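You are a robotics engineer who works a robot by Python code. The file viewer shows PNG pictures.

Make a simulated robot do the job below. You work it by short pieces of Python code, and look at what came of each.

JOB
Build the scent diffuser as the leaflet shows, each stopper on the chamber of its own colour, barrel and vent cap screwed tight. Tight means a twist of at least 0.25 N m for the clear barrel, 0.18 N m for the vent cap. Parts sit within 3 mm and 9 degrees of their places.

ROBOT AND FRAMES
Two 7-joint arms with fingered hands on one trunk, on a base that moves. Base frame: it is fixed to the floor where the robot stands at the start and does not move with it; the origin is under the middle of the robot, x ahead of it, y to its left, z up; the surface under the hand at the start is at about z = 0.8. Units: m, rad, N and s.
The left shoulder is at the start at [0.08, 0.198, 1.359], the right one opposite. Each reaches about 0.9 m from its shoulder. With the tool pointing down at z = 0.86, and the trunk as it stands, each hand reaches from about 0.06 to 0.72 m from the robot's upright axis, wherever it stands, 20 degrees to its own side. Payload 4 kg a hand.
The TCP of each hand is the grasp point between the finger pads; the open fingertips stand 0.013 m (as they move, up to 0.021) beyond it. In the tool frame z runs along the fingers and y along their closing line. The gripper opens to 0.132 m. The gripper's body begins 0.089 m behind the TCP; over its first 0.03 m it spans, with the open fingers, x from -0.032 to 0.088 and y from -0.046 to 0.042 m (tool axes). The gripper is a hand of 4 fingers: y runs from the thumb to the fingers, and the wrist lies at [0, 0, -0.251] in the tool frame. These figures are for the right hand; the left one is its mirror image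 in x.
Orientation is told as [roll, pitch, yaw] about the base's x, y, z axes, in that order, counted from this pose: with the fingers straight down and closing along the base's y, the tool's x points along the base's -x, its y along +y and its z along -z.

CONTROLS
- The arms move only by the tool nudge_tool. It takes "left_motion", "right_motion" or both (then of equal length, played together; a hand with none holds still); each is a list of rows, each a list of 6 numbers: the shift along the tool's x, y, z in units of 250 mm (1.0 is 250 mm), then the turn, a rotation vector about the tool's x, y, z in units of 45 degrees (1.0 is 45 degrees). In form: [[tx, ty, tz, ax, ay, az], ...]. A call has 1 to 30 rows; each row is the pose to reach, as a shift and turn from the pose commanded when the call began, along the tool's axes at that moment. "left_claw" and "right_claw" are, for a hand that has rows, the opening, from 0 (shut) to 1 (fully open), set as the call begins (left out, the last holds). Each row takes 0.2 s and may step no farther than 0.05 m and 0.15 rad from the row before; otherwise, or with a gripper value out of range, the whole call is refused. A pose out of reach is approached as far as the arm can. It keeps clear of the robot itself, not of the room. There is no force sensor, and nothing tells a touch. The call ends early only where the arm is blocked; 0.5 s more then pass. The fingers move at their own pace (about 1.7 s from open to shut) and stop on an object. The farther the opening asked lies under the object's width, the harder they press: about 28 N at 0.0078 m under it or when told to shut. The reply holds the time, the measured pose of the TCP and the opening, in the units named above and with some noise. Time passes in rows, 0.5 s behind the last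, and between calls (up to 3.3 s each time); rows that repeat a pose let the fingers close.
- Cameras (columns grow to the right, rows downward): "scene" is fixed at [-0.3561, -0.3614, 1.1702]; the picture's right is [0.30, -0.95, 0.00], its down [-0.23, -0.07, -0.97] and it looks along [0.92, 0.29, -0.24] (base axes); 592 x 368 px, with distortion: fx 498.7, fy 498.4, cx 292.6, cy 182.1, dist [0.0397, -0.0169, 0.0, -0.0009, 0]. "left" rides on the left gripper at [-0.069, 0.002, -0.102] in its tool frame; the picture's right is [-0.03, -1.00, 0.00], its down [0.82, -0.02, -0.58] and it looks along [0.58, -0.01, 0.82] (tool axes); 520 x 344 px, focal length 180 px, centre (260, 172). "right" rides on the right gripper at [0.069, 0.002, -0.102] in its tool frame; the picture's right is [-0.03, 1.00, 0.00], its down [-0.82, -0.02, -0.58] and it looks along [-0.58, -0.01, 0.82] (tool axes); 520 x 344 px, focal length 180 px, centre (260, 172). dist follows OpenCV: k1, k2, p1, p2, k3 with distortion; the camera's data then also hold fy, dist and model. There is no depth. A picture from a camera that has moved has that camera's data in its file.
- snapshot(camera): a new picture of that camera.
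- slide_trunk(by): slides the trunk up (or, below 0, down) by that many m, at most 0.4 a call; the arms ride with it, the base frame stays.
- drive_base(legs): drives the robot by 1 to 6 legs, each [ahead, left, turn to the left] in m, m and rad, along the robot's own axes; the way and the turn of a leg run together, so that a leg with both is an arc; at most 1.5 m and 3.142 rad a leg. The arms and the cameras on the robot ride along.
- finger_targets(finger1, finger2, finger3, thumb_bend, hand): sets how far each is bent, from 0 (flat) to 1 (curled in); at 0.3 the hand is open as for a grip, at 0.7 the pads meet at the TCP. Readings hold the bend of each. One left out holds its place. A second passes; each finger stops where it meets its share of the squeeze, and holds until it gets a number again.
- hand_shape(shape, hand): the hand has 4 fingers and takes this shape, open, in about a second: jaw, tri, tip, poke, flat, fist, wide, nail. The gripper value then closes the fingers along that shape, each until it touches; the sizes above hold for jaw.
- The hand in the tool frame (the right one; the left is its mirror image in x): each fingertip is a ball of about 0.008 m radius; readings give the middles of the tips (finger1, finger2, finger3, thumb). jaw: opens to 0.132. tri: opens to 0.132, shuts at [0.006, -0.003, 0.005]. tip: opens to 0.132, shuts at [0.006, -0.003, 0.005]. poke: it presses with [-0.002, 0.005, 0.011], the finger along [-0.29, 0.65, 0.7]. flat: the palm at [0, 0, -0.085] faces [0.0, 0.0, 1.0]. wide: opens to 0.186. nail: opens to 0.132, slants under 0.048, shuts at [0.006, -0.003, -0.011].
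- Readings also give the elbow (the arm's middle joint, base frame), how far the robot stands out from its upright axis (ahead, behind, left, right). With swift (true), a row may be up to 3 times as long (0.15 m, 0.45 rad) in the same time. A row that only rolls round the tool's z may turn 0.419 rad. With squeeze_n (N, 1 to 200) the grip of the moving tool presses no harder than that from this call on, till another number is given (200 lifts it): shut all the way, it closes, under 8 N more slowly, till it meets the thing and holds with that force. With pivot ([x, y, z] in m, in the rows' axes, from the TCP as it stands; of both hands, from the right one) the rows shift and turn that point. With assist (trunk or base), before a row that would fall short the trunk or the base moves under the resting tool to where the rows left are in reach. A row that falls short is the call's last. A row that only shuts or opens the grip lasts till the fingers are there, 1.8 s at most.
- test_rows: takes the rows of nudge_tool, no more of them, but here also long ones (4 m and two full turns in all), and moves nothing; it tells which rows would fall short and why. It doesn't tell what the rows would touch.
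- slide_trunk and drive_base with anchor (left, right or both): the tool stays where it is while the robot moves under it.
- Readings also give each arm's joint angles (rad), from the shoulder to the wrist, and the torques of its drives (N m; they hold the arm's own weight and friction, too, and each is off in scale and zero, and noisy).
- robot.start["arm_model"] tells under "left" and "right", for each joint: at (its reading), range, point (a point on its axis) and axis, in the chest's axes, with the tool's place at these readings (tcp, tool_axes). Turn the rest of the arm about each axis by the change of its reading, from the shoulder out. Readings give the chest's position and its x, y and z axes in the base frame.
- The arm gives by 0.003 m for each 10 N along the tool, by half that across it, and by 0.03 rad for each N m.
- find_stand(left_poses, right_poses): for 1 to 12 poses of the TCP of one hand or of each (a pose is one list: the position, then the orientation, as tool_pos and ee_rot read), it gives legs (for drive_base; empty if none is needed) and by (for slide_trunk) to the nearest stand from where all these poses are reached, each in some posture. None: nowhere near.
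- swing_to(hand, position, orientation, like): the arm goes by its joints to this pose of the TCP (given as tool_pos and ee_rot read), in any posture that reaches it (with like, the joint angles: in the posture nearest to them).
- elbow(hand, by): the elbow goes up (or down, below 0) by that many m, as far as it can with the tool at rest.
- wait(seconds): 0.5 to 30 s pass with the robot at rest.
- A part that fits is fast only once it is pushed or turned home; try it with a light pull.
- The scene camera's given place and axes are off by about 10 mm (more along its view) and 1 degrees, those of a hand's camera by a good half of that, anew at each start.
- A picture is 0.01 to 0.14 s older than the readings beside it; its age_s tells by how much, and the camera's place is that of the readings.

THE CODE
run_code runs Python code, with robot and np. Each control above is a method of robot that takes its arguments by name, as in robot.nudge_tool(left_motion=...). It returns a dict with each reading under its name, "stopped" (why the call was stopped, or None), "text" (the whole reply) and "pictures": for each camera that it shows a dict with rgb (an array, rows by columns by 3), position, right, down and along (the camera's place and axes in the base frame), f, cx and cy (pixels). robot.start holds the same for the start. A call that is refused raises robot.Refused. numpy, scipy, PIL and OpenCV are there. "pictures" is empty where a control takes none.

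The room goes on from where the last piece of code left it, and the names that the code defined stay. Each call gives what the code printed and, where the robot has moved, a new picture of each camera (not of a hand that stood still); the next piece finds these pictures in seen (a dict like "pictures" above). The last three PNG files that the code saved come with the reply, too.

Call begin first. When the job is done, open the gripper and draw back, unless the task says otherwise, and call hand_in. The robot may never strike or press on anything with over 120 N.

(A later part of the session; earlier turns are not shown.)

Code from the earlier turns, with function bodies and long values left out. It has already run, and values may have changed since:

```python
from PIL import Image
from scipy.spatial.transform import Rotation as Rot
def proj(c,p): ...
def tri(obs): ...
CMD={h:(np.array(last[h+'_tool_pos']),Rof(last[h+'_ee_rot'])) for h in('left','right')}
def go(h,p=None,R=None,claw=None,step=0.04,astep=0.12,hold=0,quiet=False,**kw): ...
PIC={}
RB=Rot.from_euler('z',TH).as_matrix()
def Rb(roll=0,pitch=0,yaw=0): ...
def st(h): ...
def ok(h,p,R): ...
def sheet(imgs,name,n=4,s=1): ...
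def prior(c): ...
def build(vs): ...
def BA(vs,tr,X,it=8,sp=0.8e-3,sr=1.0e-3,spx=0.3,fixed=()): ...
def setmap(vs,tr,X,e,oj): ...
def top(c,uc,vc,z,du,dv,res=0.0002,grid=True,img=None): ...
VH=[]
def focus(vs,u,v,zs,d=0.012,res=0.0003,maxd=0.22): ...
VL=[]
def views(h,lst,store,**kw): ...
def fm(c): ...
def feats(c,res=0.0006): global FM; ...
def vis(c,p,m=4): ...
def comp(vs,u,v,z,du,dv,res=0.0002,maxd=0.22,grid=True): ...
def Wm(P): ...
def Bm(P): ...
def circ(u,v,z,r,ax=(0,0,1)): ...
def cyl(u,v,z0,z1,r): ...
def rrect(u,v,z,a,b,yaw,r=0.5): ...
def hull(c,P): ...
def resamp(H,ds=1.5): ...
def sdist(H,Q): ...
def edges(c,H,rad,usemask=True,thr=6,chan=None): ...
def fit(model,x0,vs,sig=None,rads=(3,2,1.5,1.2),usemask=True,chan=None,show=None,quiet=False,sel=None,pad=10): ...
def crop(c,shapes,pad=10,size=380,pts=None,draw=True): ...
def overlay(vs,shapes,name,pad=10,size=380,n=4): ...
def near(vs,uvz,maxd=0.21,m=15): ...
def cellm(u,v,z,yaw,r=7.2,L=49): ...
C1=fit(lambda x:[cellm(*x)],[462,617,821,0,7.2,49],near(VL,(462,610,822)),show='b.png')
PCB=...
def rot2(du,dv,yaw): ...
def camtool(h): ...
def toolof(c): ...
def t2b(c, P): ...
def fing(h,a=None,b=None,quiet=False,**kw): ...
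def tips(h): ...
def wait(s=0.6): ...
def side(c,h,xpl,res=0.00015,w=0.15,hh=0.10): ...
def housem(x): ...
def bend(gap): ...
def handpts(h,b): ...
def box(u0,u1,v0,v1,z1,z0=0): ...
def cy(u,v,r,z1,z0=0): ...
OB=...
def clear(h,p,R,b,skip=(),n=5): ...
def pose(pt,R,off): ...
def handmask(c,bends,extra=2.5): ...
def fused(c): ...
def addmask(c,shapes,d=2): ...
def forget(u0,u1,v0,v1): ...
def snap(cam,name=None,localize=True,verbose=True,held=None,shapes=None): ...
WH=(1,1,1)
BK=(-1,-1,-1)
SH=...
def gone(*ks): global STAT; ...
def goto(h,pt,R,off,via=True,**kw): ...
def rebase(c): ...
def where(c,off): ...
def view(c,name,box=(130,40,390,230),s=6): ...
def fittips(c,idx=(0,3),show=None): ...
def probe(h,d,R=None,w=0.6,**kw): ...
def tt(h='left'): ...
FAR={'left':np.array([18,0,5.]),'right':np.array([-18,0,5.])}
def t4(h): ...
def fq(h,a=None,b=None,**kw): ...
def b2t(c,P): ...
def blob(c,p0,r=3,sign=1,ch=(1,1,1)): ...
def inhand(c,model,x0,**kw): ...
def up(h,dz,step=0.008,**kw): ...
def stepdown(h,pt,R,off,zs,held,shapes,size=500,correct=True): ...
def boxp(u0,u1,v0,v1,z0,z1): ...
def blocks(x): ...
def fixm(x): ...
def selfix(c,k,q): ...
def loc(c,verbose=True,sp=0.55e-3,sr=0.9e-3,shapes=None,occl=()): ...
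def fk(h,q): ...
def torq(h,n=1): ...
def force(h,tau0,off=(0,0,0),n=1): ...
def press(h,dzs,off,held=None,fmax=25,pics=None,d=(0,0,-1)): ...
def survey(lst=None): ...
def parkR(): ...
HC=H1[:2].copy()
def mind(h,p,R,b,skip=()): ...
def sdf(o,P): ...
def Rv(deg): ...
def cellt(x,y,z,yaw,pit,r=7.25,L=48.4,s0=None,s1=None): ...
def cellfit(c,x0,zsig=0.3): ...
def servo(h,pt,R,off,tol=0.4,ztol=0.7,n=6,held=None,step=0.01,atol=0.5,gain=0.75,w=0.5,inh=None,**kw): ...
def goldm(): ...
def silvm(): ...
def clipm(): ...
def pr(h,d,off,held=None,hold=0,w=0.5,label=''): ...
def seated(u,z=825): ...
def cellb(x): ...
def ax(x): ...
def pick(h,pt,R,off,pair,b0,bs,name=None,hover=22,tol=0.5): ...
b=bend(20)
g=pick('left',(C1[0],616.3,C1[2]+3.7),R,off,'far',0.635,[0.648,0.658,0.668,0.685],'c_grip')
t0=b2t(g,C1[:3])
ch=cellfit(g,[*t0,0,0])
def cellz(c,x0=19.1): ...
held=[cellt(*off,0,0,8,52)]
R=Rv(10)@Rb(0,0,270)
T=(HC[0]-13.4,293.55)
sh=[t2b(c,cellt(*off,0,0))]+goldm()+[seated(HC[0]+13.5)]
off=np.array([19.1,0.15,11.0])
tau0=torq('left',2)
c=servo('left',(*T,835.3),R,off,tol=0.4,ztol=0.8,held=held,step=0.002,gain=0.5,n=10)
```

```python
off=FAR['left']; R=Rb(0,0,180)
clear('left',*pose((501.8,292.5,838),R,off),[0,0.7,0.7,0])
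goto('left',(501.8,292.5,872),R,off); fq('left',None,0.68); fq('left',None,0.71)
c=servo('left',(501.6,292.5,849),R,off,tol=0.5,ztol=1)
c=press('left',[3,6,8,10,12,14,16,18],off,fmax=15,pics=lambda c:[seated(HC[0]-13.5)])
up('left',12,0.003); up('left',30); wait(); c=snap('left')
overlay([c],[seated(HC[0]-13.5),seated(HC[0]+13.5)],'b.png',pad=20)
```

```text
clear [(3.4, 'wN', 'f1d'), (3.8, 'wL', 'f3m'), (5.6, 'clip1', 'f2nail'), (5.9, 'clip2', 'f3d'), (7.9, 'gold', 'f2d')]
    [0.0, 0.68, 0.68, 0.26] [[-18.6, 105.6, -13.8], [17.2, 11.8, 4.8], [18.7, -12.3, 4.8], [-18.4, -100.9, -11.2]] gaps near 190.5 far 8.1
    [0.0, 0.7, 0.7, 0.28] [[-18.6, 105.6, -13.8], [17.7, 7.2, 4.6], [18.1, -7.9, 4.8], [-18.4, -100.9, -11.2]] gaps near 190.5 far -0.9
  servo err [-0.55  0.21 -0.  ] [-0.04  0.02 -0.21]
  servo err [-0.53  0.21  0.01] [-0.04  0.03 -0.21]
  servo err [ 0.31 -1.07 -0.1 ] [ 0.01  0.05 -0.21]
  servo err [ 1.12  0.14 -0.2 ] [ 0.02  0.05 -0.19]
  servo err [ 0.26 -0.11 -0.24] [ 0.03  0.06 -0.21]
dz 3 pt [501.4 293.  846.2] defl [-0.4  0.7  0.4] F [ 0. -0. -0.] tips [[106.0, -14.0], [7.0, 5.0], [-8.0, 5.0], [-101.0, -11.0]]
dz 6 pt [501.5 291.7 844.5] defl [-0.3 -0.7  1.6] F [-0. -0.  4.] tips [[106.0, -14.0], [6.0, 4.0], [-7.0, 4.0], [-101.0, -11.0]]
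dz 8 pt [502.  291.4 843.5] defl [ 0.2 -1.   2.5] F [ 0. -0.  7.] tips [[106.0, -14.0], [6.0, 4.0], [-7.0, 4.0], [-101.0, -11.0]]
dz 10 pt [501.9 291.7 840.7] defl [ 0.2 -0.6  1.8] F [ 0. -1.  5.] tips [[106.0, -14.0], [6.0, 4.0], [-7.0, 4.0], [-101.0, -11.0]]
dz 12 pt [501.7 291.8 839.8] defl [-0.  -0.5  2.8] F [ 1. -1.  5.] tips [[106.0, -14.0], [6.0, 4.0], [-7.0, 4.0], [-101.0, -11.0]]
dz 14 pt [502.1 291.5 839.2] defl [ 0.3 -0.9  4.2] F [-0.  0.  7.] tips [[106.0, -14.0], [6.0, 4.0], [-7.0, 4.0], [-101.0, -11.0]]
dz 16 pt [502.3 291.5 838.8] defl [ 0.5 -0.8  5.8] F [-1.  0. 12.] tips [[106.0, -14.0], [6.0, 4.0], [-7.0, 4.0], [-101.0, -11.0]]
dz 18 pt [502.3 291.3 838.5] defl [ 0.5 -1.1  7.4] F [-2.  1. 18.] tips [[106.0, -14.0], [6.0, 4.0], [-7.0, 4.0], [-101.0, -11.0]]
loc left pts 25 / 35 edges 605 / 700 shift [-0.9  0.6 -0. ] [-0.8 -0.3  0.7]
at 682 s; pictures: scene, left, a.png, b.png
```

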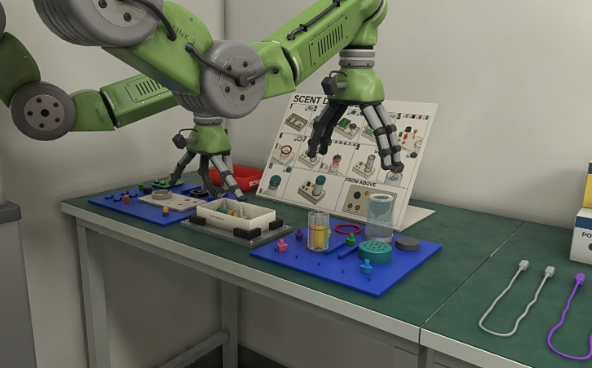

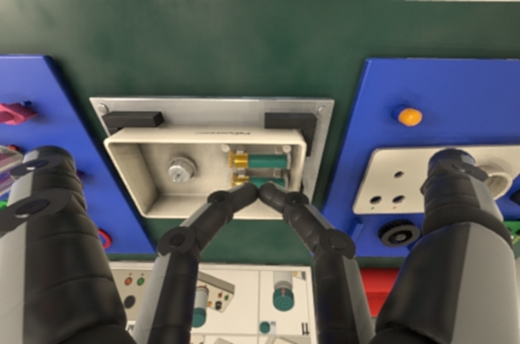

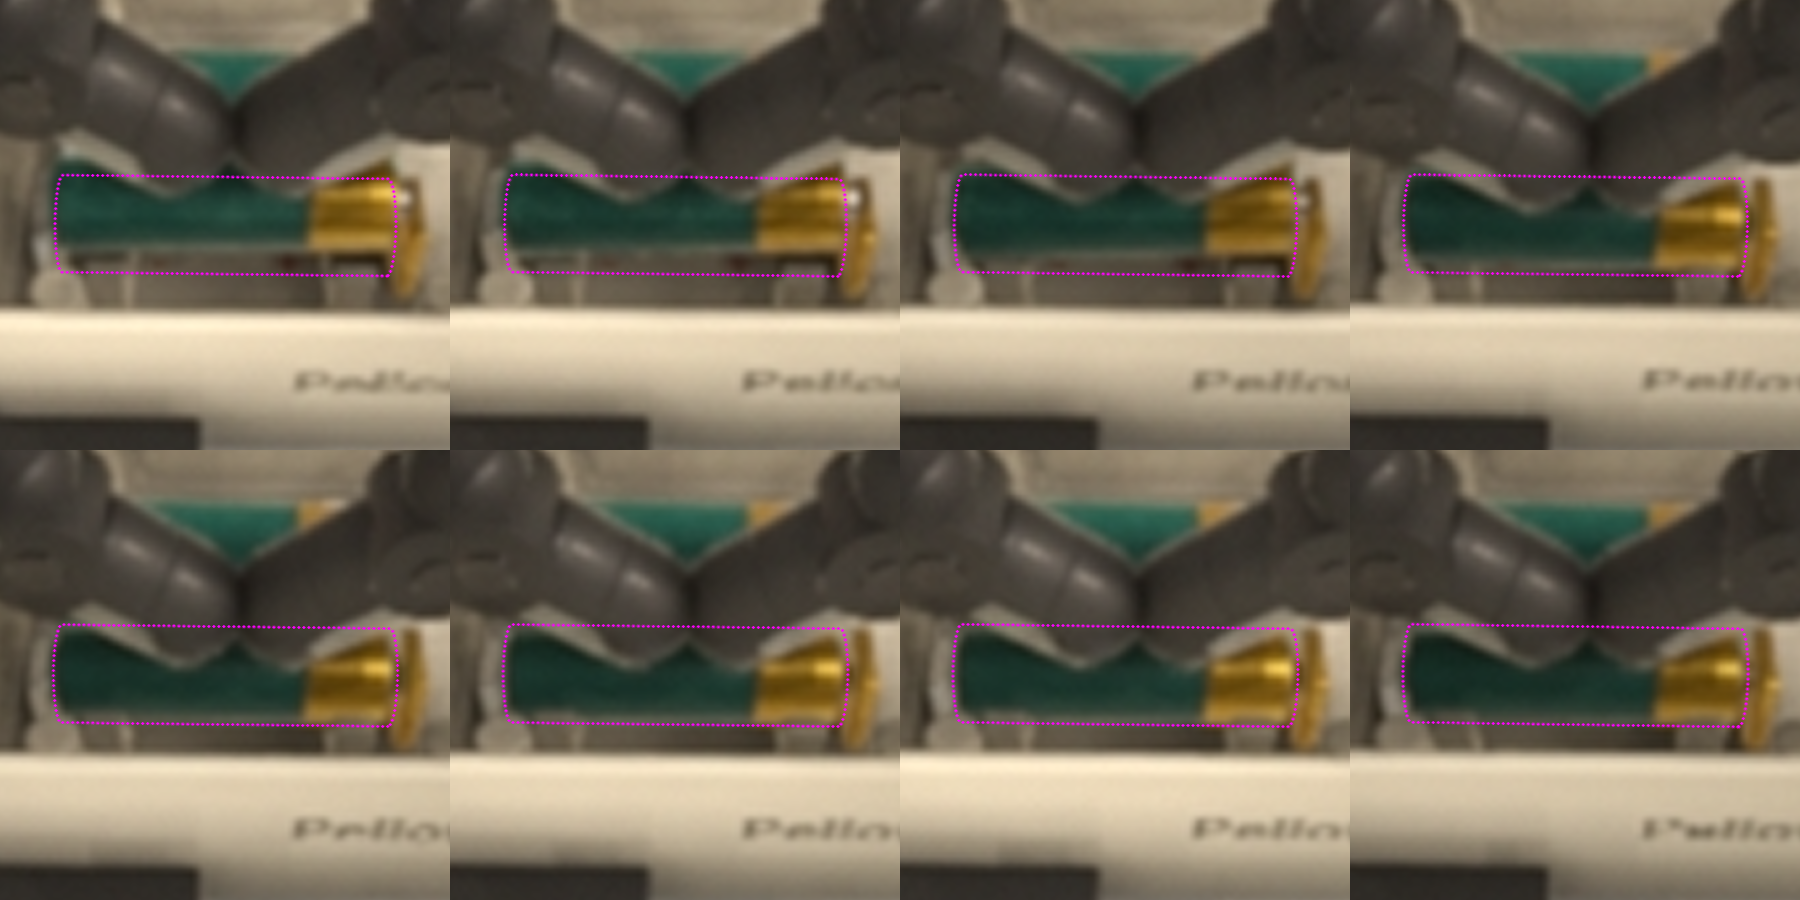

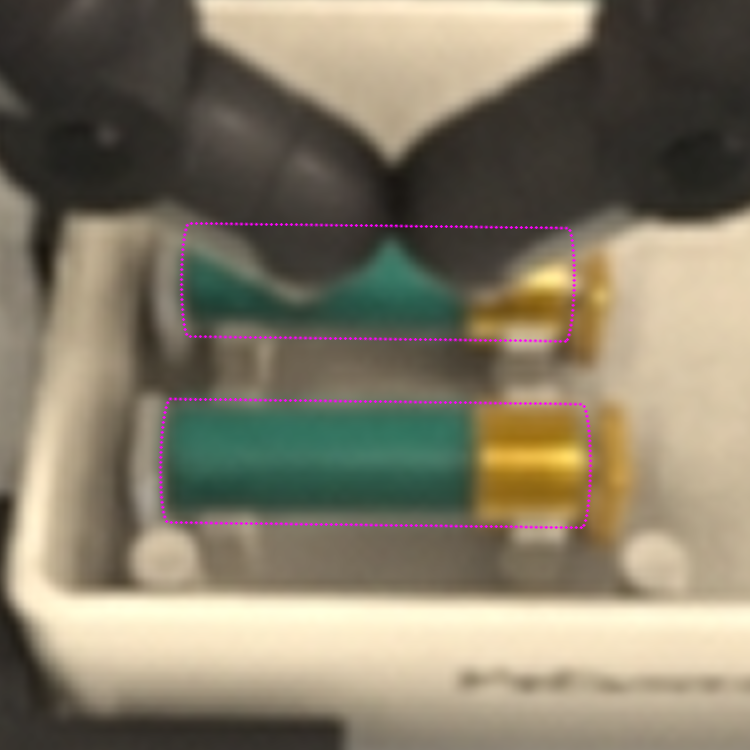

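```python
vs=near(VL,(645,625,830))
zs=np.arange(0.82,0.86,0.0005); print(focus(VL,0.646,0.6255,zs,0.022),focus(VL,0.6455,0.6255,np.arange(0.835,0.86,0.0005),0.008))
POT=fit(lambda x:[circ(x[0],x[1],x[2],x[3]),circ(x[0],x[1],x[4],x[5])],[645.5,625,824,8.2,845,3],vs,chan=(1,0,1),show='a.png',rads=(4,3,2,1.5))
for p0 in [(546,264,840),(546,315.5,840)]:
    obs=[(c_,*blob(c_,proj(c_,Wm(p0)),2)) for c_ in near(VH,p0)]; p,e=tri(obs); print('pin',Bm(p),np.round(np.abs(e).max(1),1))
PO=fit(lambda x:[circ(x[0],x[1],x[2],x[3]),circ(x[4],x[5],x[2],x[3])],[484.3,264.3,835,3.3,484.3,315.5],VH,chan=WH,rads=(1.5,1.2))
Image.fromarray(comp(VL,0.63,0.6185,0.829,0.08,0.08,0.0001)).save('b.png')
```

```text
(np.float64(0.8244999999999995), np.float64(0.74), 6) (np.float64(0.843999999999999), np.float64(0.89), 5)
fit [643.89 624.63 824.97   8.17 843.27   3.06] n 394 med 0.24
pin [545.6921 263.7922 840.3791] [1.3 1.2 0.6 0.1 0.5 0.3 0.2 0.3 0.6]
pin [545.6534 315.2733 840.3601] [1.2 1.  0.4 0.1 0.8 0.9 0.3 0.5]
fit [484.27 264.17 834.42   3.5  484.26 316.02] n 340 med 0.19
at 682 s; pictures: a.png, b.png
```

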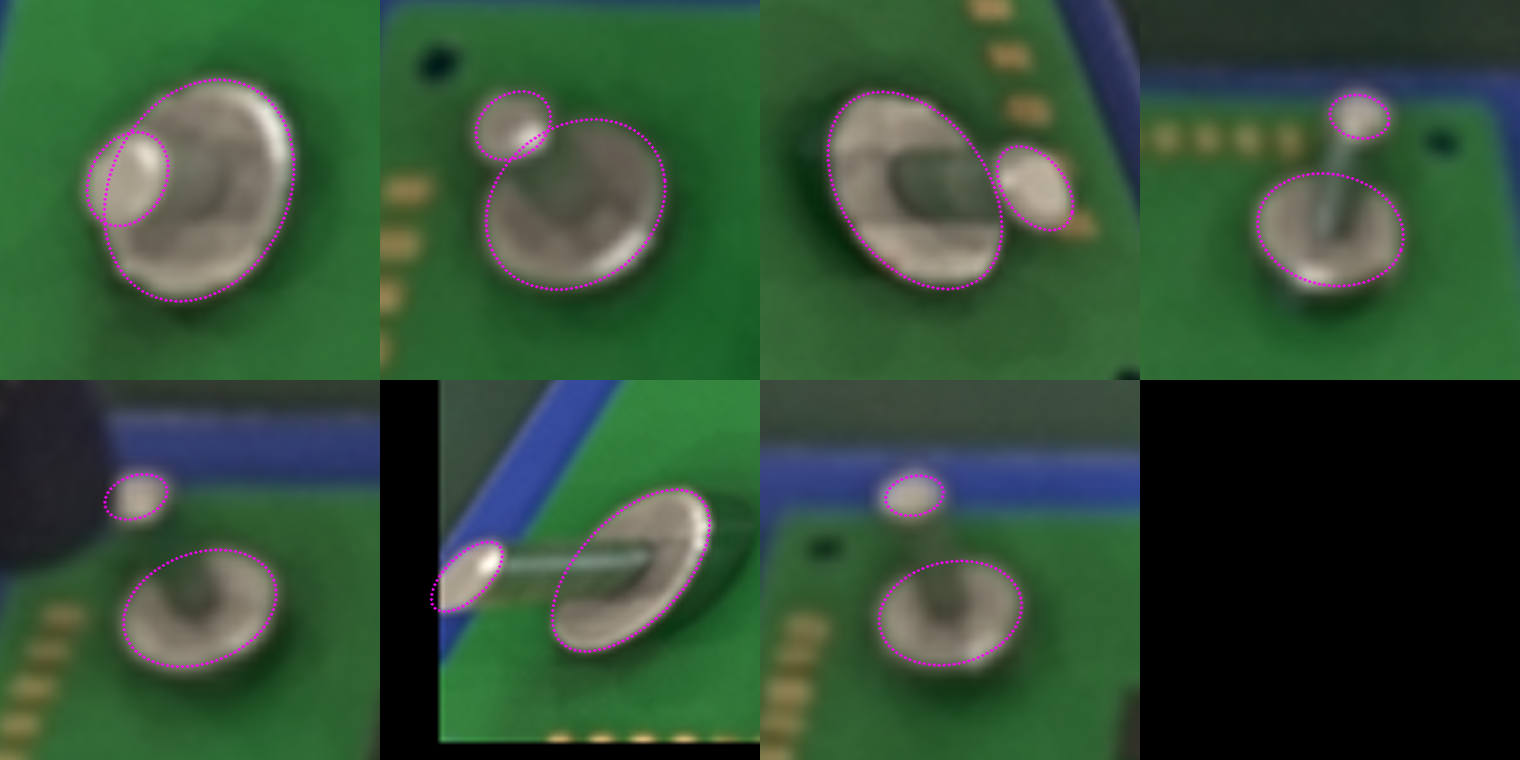

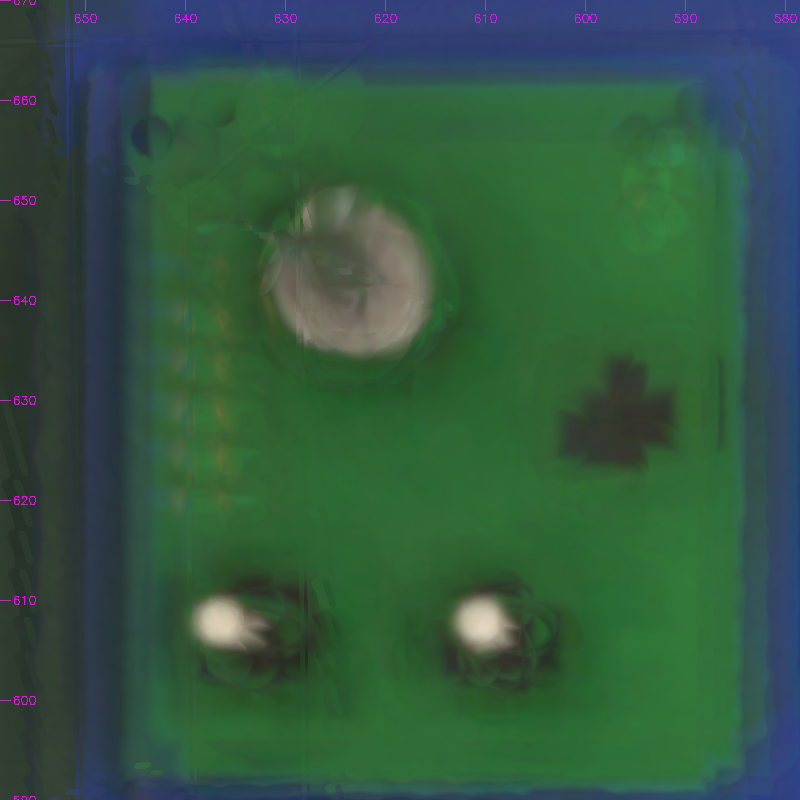

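```python
OB.pop('other'); OB['cells']=box(494,537,268,318,832.3)
off=FAR['left']; R=Rb(0,0,282); pt=(643.9,624.6,837.5); b=bend(13)
clear('left',*pose(pt,R,off),[0,b,b,0],['pot'])
fing('left',None,0.66,quiet=True)
goto('left',(560,450,910),Rb(0,0,240),off); goto('left',(640,620,890),R,off)
g=pick('left',pt,R,off,'far',0.66,[0.672,0.682,0.692,0.705],'p_grip',hover=20)
# board model: origin at the top face's centre, axes as the bench's
def pcbm(): return [rrect(0,0,0,76.6,66.7,0,2),circ(31,-26,0,2),circ(31,26,0,2),circ(14,6,25.85,3.06),circ(14,6,7.55,8.17)]
PCH=[None,BK,BK,(1,0,1),(1,0,1)]
class Held:
    def __init__(s,h,model,chan,c,ctr,yaw=0,nmask=1):
        p,R=toolof(c); s.h=h; s.model=model; s.chan=chan; s.o=b2t(c,ctr); s.R=R.T@RB@Rot.from_euler('z',yaw,degrees=True).as_matrix(); s.nmask=nmask
    def pts(s,x=np.zeros(6)):
        Rr=s.R@Rot.from_rotvec(np.radians(x[3:])).as_matrix(); return [P@Rr.T+s.o+s.R@x[:3] for P in s.model]
    def mask(s): return [np.vstack(s.pts())]
    def update(s,c,sig=(1,1,1,2,2,2),usemask=True,show=None,rads=(2.5,1.5,1.2),others=(),apply=True,sel=None):
        vs=[c]+list(others)
        x=fit(lambda x:[t2b(c,P) for P in s.pts(x)],np.zeros(6),vs,sig=sig,chan=s.chan,usemask=usemask,rads=rads,show=show,sel=sel)
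        if apply: s.o=s.o+s.R@x[:3]; s.R=s.R@Rot.from_rotvec(np.radians(x[3:])).as_matrix()
        return x
    def toolR(s,yaw=0): return RB@Rot.from_euler('z',yaw,degrees=True).as_matrix()@s.R.T
    def state(s,c):
        p,R=toolof(c); print('part at',np.round(where(c,s.o),2),'rot',np.round(np.degrees(Rot.from_matrix(RB.T@R@s.R).as_euler('xyz')),2))
hp=Held('left',pcbm(),PCH,g,PCB[:3]); hp.update(g,sig=(2,2,0.5,1,1,3)); hp.state(g)
gone('pcb','pot','stems'); forget(585,675,580,660); up('left',8,0.003); up('left',27); wait(); t4('left')
c=snap('left',held=hp.mask()); hp.update(c,sig=(2,2,2,4,4,4),show='a.png'); hp.state(c)
```

```text
clear [(5.2, 'pcb', 'f2nail'), (9.3, 'stems', 'f3d'), (18.2, 'mat', 'f2nail'), (25.5, 'bin', 'f1d'), (28.6, 'collar', 'thd')]
  servo err [-0.12 -2.05  0.82] [-0.12  0.16 -0.3 ]
  servo err [ 0.47  0.65 -0.3 ] [-0.17  0.16 -0.3 ]
  servo err [-0.23  0.87 -0.94] [-0.1   0.15 -0.34]
  servo err [0.04 0.75 0.03] [-0.13  0.15 -0.31]
  servo err [ 0.33  0.64 -0.03] [-0.12  0.15 -0.31]
  servo err [ 0.36 -0.25 -0.8 ] [-0.13  0.18 -0.32]
  servo err [ 0.33 -0.22 -0.75] [-0.13  0.18 -0.32]
  servo err [-0.65 -0.06  0.23] [-0.11  0.21 -0.25]
    [0.0, 0.66, 0.66, 0.26] [[-18.6, 105.6, -13.8], [18.0, 14.7, 5.4], [18.1, -15.0, 6.2], [-17.7, -101.3, -11.9]] gaps near 190.9 far 13.7
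    [0.0, 0.67, 0.67, 0.26] [[-18.6, 105.6, -13.8], [18.0, 13.3, 5.2], [18.2, -13.2, 5.3], [-17.7, -101.3, -11.9]] gaps near 190.9 far 10.5
    [0.0, 0.68, 0.68, 0.27] [[-18.6, 105.6, -13.8], [17.7, 11.0, 5.1], [17.8, -11.0, 5.5], [-17.7, -101.3, -11.9]] gaps near 190.9 far 6.0
    [0.0, 0.69, 0.69, 0.27] [[-18.6, 105.6, -13.8], [17.6, 10.3, 5.1], [17.8, -9.5, 5.1], [-17.7, -101.3, -11.9]] gaps near 190.9 far 3.8
    [0.0, 0.69, 0.68, 0.27] [[-18.6, 105.6, -13.8], [17.9, 9.2, 5.7], [19.1, -10.1, 6.5], [-17.7, -101.3, -11.9]] gaps near 190.9 far 3.4
loc left pts 4 / 5 edges 295 / 340 shift [0.8 0.2 0.5] [ 0.4 -1.2  1.2]
fit [-0.23 -0.22  0.3  -0.59  0.19  0.23] n 192 med 0.16
part at [629.7  618.39 817.73] rot [-0.59  0.2   0.23]
    [0.0, 0.69, 0.68, 0.27] [[-18.6, 105.6, -13.8], [17.9, 9.2, 5.7], [19.1, -10.1, 6.5], [-17.7, -101.3, -11.9]] gaps near 190.9 far 3.4
loc left pts 3 / 5 edges 211 / 222 shift [-0.6 -0.2 -0.3] [ 0.1 -0.4  0. ]
fit [ 0.9  -0.8   0.64 -0.21 -0.04  1.67] n 154 med 0.21
part at [631.16 616.93 852.51] rot [-0.83  0.23  1.99]
at 705 s; pictures: scene, left, a.png
```

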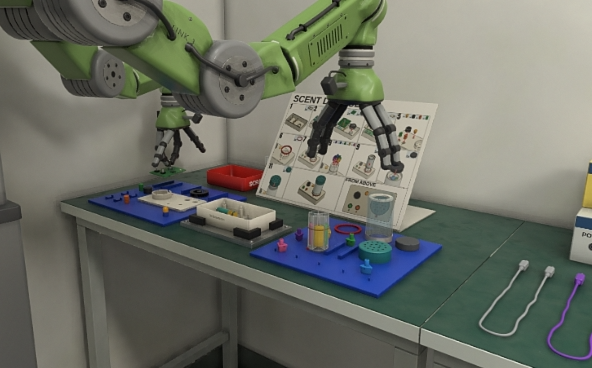

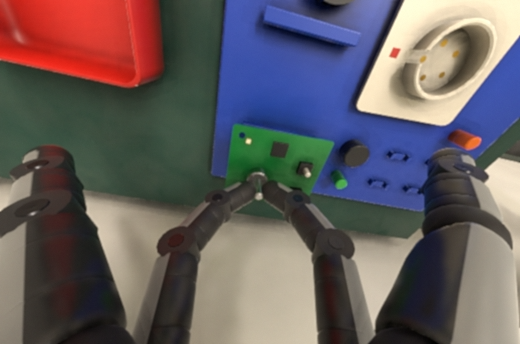

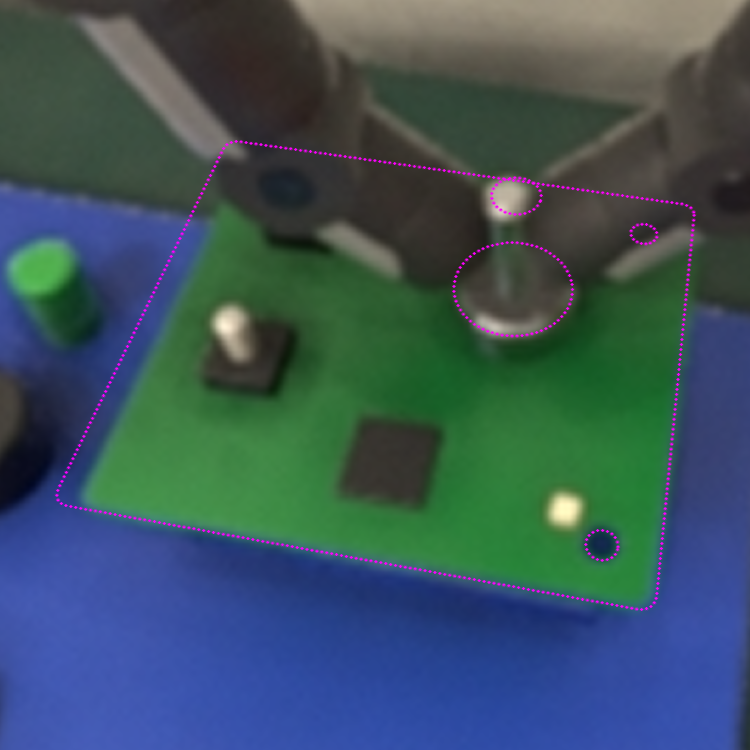

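```python
vs=near(VL,(630,610,820))
CH=fit(lambda x:[rrect(x[0],x[1],x[2],x[3],x[4],0,0.3)],[630,598.5,818.5,11.5,10.5],vs,chan=(0,-1,0))
LE=fit(lambda x:[circ(x[0],x[1],x[2],x[3])],[656,595.5,818.5,2],vs,chan=(1,0,1))
STM=fit(lambda x:[circ(x[0],x[1],x[2],x[3]),circ(x[0],x[1]+26,x[2],x[3])],[608,610.5,829,2.5],vs,chan=(1,0,1))
o=np.array(PCB[:3])
hp.model=pcbm()+[rrect(*CH[:5],0,0.3)-o,circ(*LE)-o,circ(*STM)-o]; hp.chan=[(0,1,-0.7),BK,BK,(1,0,1),(1,0,1),(0,-1,0),(1,0,1),(1,0,1)]
hp.update(c,sig=(3,3,3,6,6,6),rads=(5,4,3,2,1.5,1.2),show='a.png'); hp.state(c)
wait(5); c=snap('left',held=hp.mask()); hp.update(c,sig=(3,3,3,6,6,6),rads=(3,2,1.5,1.2)); hp.state(c); t4('left')
```

```text
fit [631.99 598.59 818.4   12.15  11.85] n 344 med 0.23
fit [655.86 595.51 819.71   1.86] n 128 med 0.2
fit [607.78 610.46 829.15   2.18] n 252 med 0.2
fit [ 0.64  1.45 -2.6   1.69 -4.42 -1.59] n 259 med 0.16
part at [631.74 618.37 849.89] rot [ 0.92 -4.18  0.39]
loc left pts 2 / 5 edges 211 / 222 shift [-0.5 -0.2 -0.2] [ 0.1 -0.3  0.1]
fit [ 0.   -0.03  0.04 -0.02 -0.04 -0.  ] n 258 med 0.16
part at [631.76 618.31 849.92] rot [ 0.89 -4.22  0.39]
    [0.0, 0.69, 0.68, 0.27] [[-18.6, 105.6, -13.8], [17.9, 9.2, 5.7], [19.1, -10.1, 6.5], [-17.7, -101.3, -11.9]] gaps near 190.9 far 3.4
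at 710 s; pictures: scene, a.png
```

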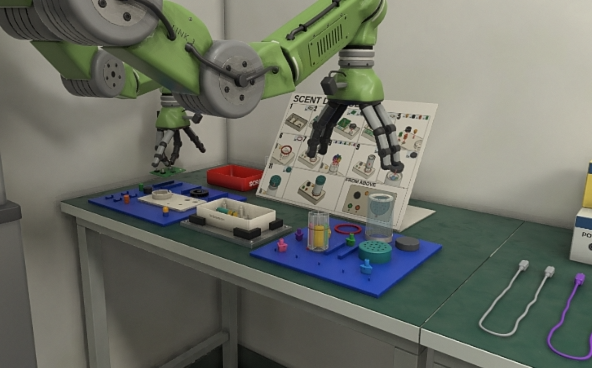

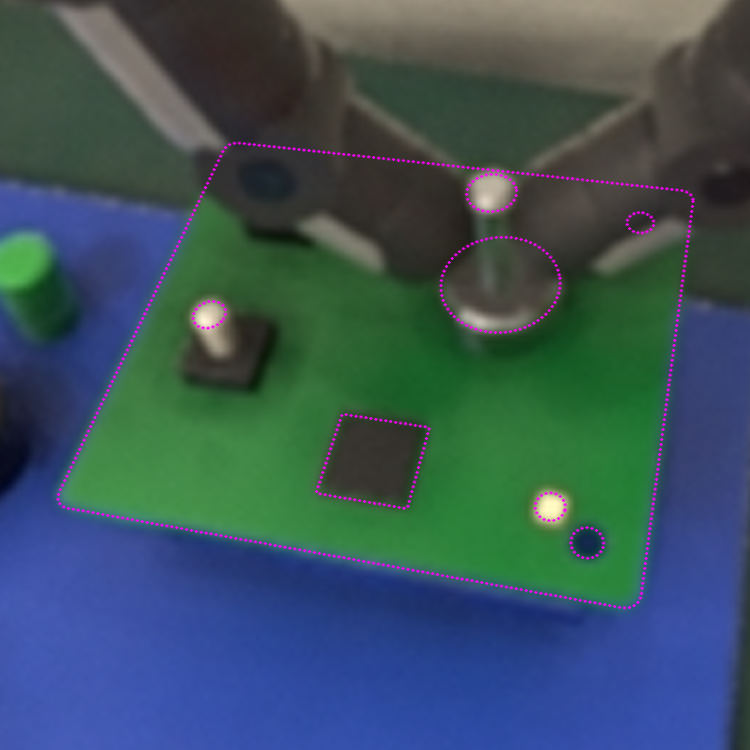

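```python
def place(hp,pt,yaw=0,sig=(1,1,1,2,2,2),refit=True,**kw):
    c=servo(hp.h,pt,hp.toolR(yaw),hp.o,held=hp.mask(),**kw)
    if refit: hp.update(c,sig=sig)
    hp.state(c); return c
T=(HC[0],290.15)
up('left',35,0.015); goto('left',(560,450,890),hp.toolR(),hp.o,step=0.025)
if ok('left',*pose((*T,880),hp.toolR(),hp.o)) and ok('left',*pose((*T,836),hp.toolR(),hp.o)):
    goto('left',(*T,885),hp.toolR(),hp.o,step=0.025)
    c=place(hp,(*T,862),tol=1,ztol=1.5,n=3)
    c=place(hp,(*T,850),tol=0.6,ztol=1,n=4,gain=0.6)
    def pins(): return [circ(HC[0]+31,290.15+s*26,840.5,0.8) for s in(-1,1)]
    overlay([c],[t2b(c,P) for P in hp.pts()]+pins(),'a.png',pad=25); st('left')
```

```text
servo err [-1.69  0.37  2.28] [ 0.15 -0.01 -0.07]
  servo err [ 0.31  0.28 -1.27] [ 0.07  0.04 -0.09]
fit [-0.06  0.37 -0.64  0.8  -0.34  0.11] n 212 med 0.24
part at [515.82 290.8  860.09] rot [ 0.87 -0.31  0.02]
  servo err [-0.63  1.42 -0.82] [ 0.04  0.17 -0.36]
  servo err [ 0.12  0.89 -0.48] [ 0.05  0.11 -0.29]
  servo err [ 0.24 -0.36 -0.13] [ 0.1   0.14 -0.23]
fit [ 0.26  0.02 -0.09  0.65 -1.81 -0.67] n 193 med 0.21
part at [516.07 289.81 849.78] rot [ 0.76 -1.66 -0.91]
left uvz [0.5351 0.2767 0.8786] rpy [ -5.2  -0.8 -79. ] w 0.1905 err mm [ 0.4 -1.3  0.8] deg [ 0.   0.1 -0.3] q [-0.31  0.16  0.18  1.54  2.16  2.57  2.64]
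at 721 s; pictures: scene, left, a.png
```

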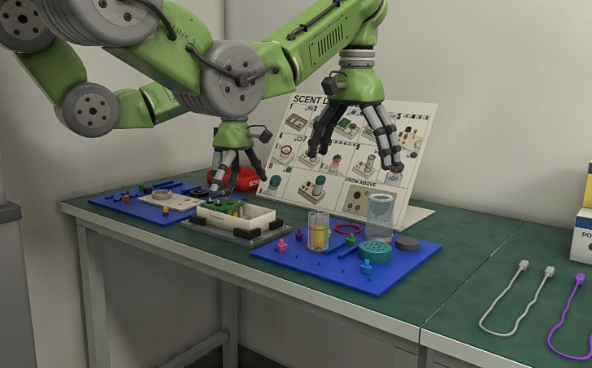

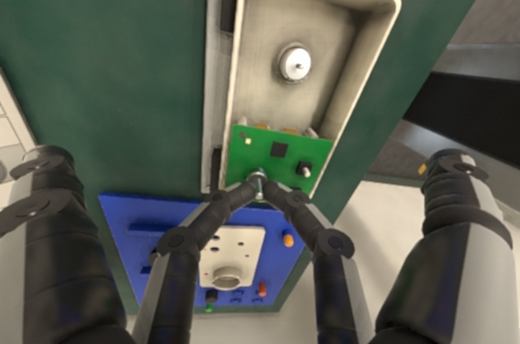

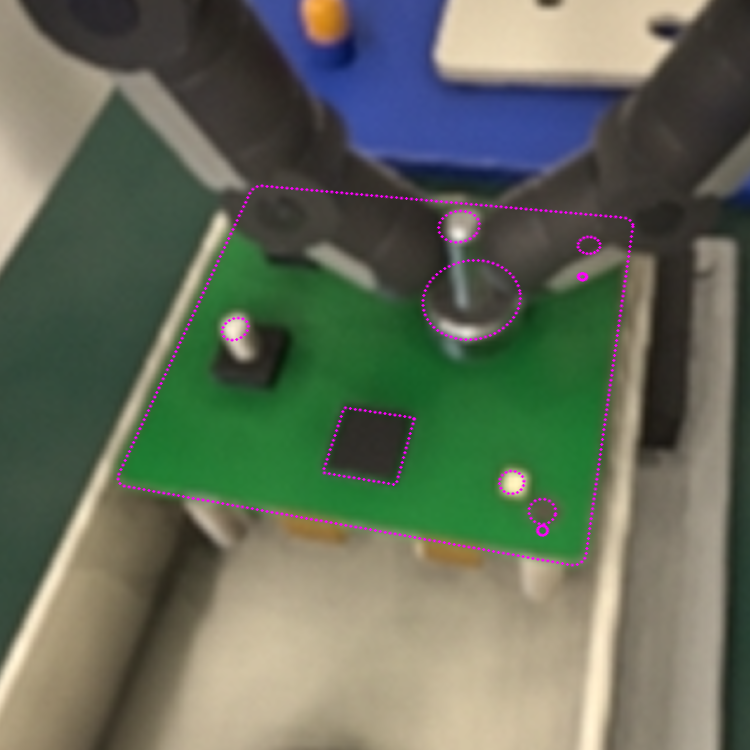

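```python
hp.chan[0]=(-0.5,1,-0.5); hp.chan[1]=hp.chan[2]=(0.5,-1,0.5)
hp.update(c,sig=(3,3,3,6,6,6)); hp.state(c)
c=place(hp,(*T,848),tol=0.6,ztol=1,n=4,gain=0.6,sig=(2,2,2,4,4,4),step=0.003)
c=place(hp,(*T,843.5),tol=0.45,ztol=0.8,n=6,gain=0.6,sig=(2,2,2,4,4,4),step=0.003)
sh=[t2b(c,P) for P in hp.pts()]+pins()
sheet([crop(c,sh,size=800),crop(c,sh,size=800,draw=False)],'a.png',2)
```

```text
fit [-0.27  0.47 -0.29 -0.3   1.5   0.47] n 248 med 0.2
part at [515.82 290.29 849.49] rot [ 0.45 -0.17 -0.43]
  servo err [-0.31  1.65 -0.18] [ 0.12  0.22 -0.47]
  servo err [-0.08 -0.37 -0.69] [ 0.13  0.27 -0.41]
fit [ 0.09 -0.1   0.34  0.17  0.44  0.09] n 253 med 0.19
part at [515.57 289.68 847.66] rot [ 0.31  0.7  -0.32]
  servo err [-0.43  0.05  0.02] [-0.02  0.5  -0.36]
  servo err [ 0.65 -0.78 -0.44] [-0.1  -0.16  0.14]
  servo err [ 0.62 -0.77  0.27] [-0.1  -0.12  0.17]
  servo err [ 0.17 -1.05  0.62] [-0.1  -0.13  0.16]
  servo err [-0.06 -0.05 -0.06] [-0.11 -0.15  0.16]
fit [ 0.    0.01  0.18  0.22  0.12 -0.06] n 253 med 0.2
part at [515.51 290.11 843.62] rot [ 0.11 -0.03  0.1 ]
at 728 s; pictures: scene, left, a.png
```

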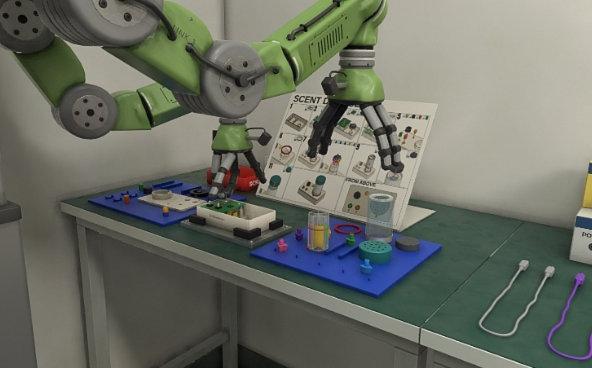

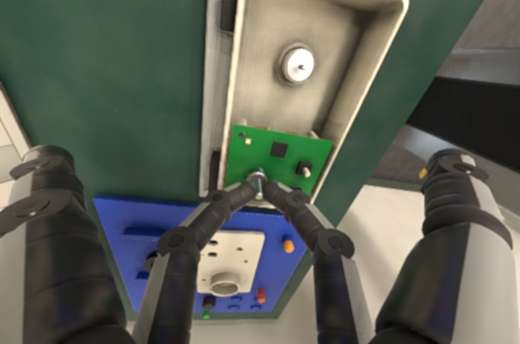

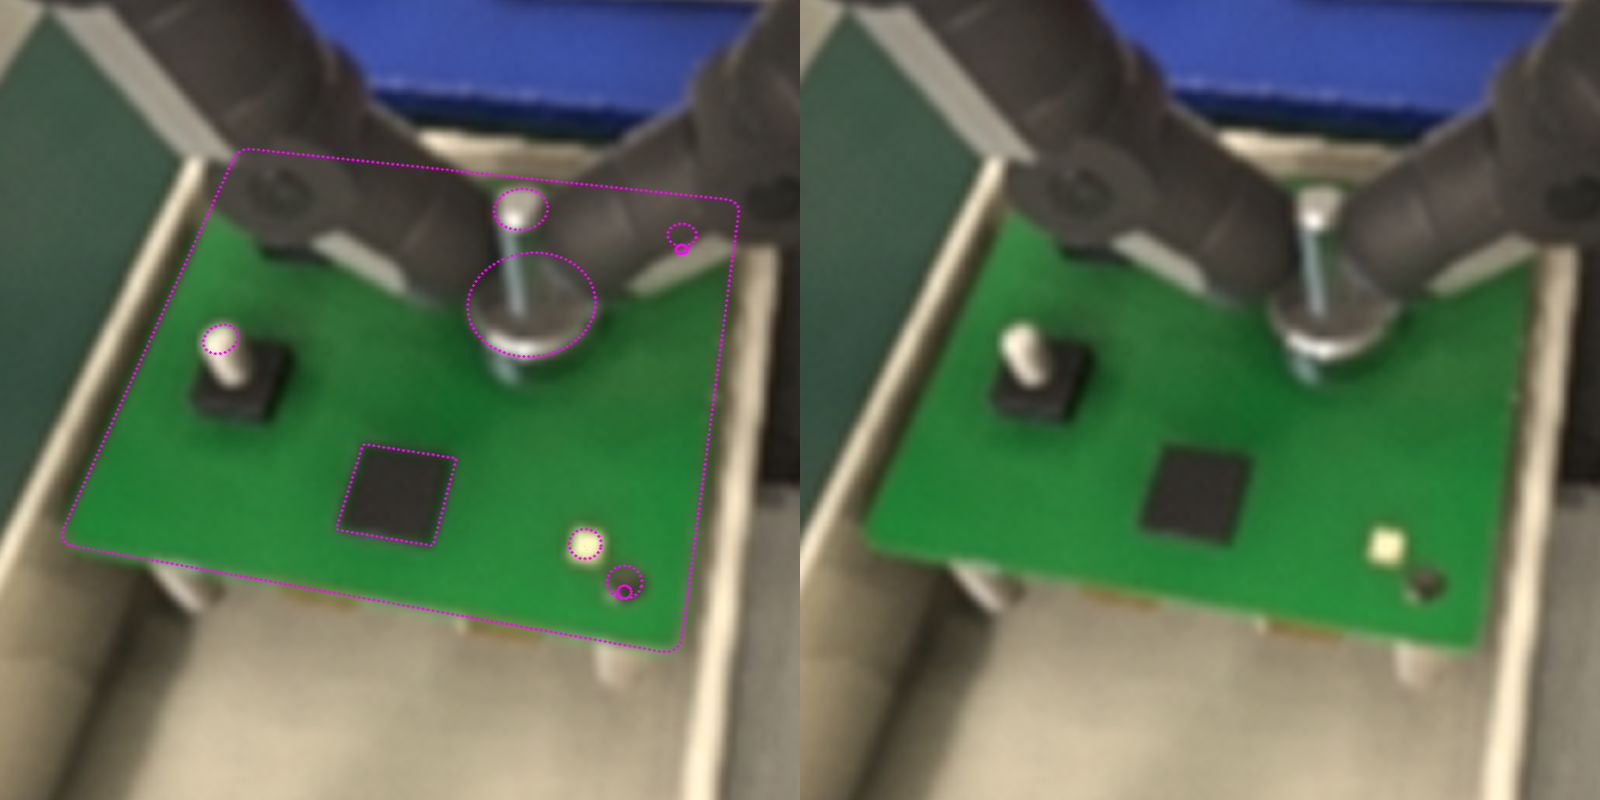

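```python
def lower(hp,dzs,shapes=lambda c:[],fmax=8,size=450,pad=10,draw=True,sig=(2,2,2,5,5,5),refit=True):
    h=hp.h; tau0=torq(h,2); p0,R=CMD[h]; ims=[]
    for dz in dzs:
        r=go(h,p0-[0,0,dz*1e-3],R,step=0.002,quiet=True); wait(0.5)
        c=snap(h,verbose=False,held=hp.mask()); F=force(h,tau0,hp.o)
        print('dz',dz,'defl',np.round(Bm(toolof(c)[0]-CMD[h][0]),1),'F',np.round(F,0),end=' ')
        if refit: hp.update(c,sig=sig)
        hp.state(c)
        ims.append(crop(c,[t2b(c,P) for P in hp.pts()]+shapes(c),size=size,pad=pad,draw=draw))
        if np.linalg.norm(F)>fmax or r.get('stopped'): break
    sheet(ims,'a.png',min(4 if size<=450 else 3,len(ims))); return c
c=lower(hp,[2,4,6,7.5,9],size=600,draw=False)
```

```text
dz 2 defl [-0.6  0.5 -0.5] F [-0.  0.  1.] fit [-0.03  0.03 -0.11 -0.07 -0.1   0.06] n 249 med 0.19
part at [514.96 290.58 840.94] rot [ 0.07 -0.16  0.15]
dz 4 defl [-0.1 -0.3 -0.5] F [-0.  0.  1.] fit [-0.05  0.01 -0.12 -0.17 -0.01  0.1 ] n 248 med 0.18
part at [515.38 289.82 838.88] rot [-0.12 -0.15  0.28]
dz 6 defl [ 0.1  0.6 -0.1] F [-1.  0.  2.] fit [ 0.09  0.18  0.14  0.2  -1.47 -0.05] n 250 med 0.19
part at [515.68 290.82 837.39] rot [ 0.11 -1.65  0.23]
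dz 7.5 defl [ 0.1 -0.5  0.2] F [-0.  0.  1.] fit [0.02 0.69 2.24 0.02 1.27 0.1 ] n 250 med 0.21
part at [515.64 290.44 838.39] rot [ 0.14 -0.35  0.32]
dz 9 defl [ 0.2  0.1 -0.3] F [-1.  2.  3.] fit [-0.36 -0.99  0.88 -3.84  0.53  0.67] n 246 med 0.22
part at [515.35 290.01 837.31] rot [-3.72  0.23  0.99]
at 735 s; pictures: scene, left, a.png
```

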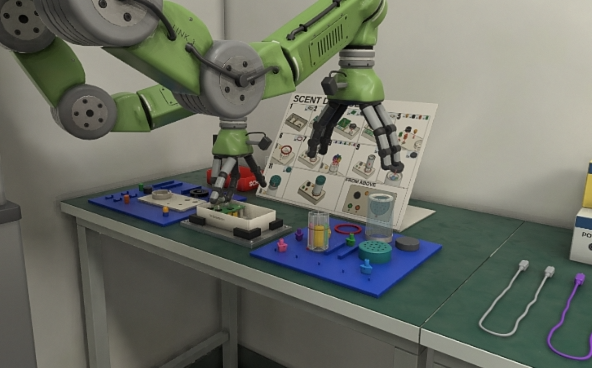

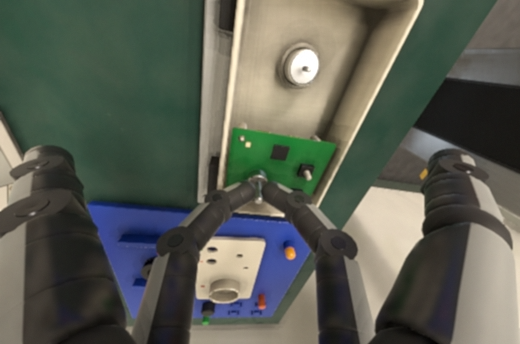

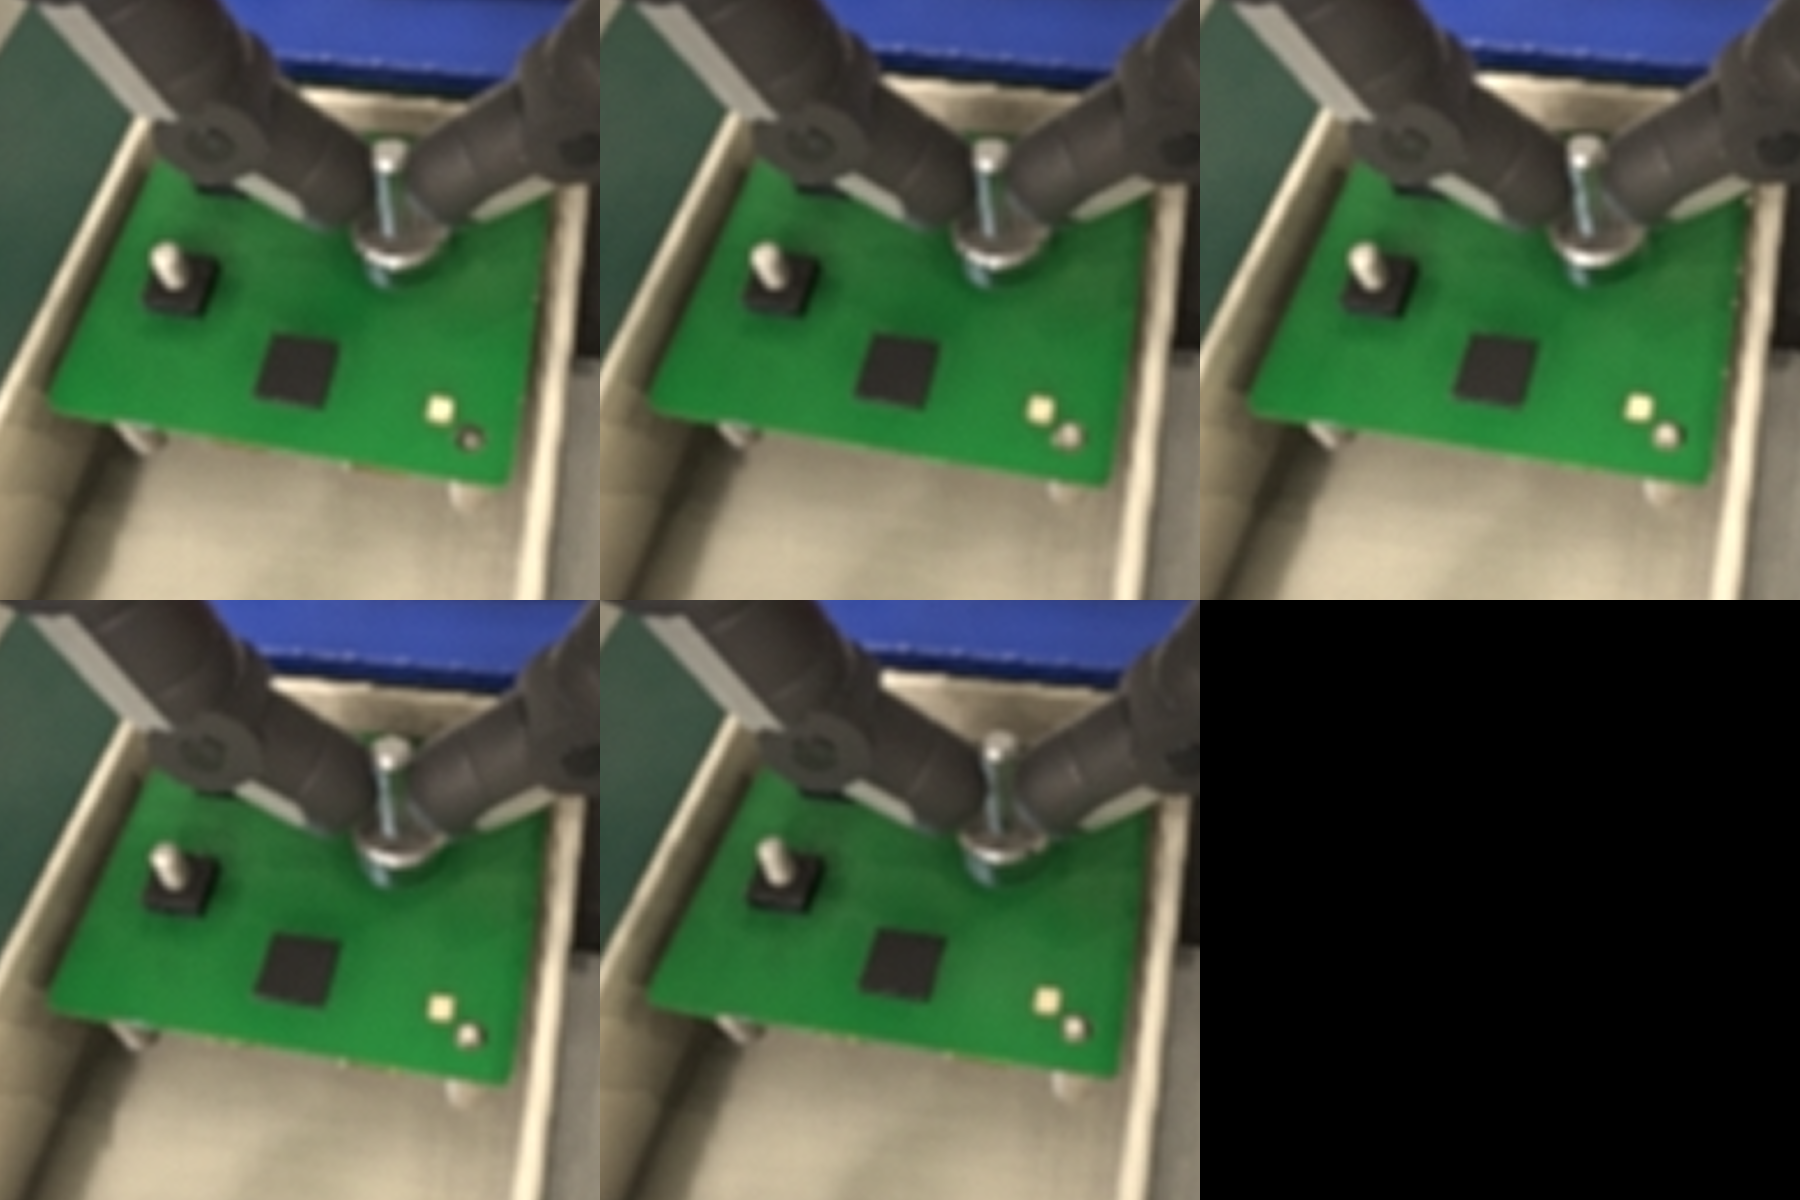

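```python
up('left',2,0.002)
for a in (0.685,0.675,0.66): fing('left',None,a,quiet=True)
up('left',25,0.005); up('left',15)
def bodyfit(model,chan,ctr,vs,sig=(2,2,2,3,3,3),yaw=0,show=None,rads=(3,2,1.5,1.2),pad=10):
    def m(x):
        Rr=Rot.from_euler('xyz',[x[3],x[4],x[5]],degrees=True).as_matrix(); return [P@Rr.T+x[:3] for P in model]
    return fit(m,[*ctr,0,0,yaw],vs,sig=sig,chan=chan,show=show,rads=rads,pad=pad)
PM,PMC=hp.model,hp.chan
V=[]; views('left',[((0.53,0.29,0.89),(0,0,180))],V,verbose=False)
bodyfit(PM,PMC,(*T,837.5),V,show='b.png')
OB['pcb']=box(477,554,257,323.5,837); OB['pot']=cy(529.5,296.1,8.3,845); OB['shaft']=cy(529.5,296.1,3,863); OB['stems']=box(488,499,277,313,849)
off=FAR['left']; R=Rb(0,0,180); clear('left',*pose((511.5,290,845),R,off),[0,0.7,0.7,0])
```

```text
left uvz [0.5309 0.2905 0.8899] rpy [   0.1    0.3 -179.8] w 0.1904 err mm [ 0.9  0.5 -0.1] deg [-0.1 -0.3  0.2] q [-0.32 -0.06  0.48  1.49  2.19  2.46  0.95]
fit [516.98 290.3  833.14   0.05  -0.35  -0.2 ] n 354 med 0.2
clear [(-2.3, 'pcb', 'f2nail'), (1.8, 'pot', 'f3d'), (2.4, 'cells', 'f2nail'), (4.5, 'stems', 'f2d'), (7.1, 'shaft', 'f3d')]
at 745 s; pictures: scene, left, b.png
```

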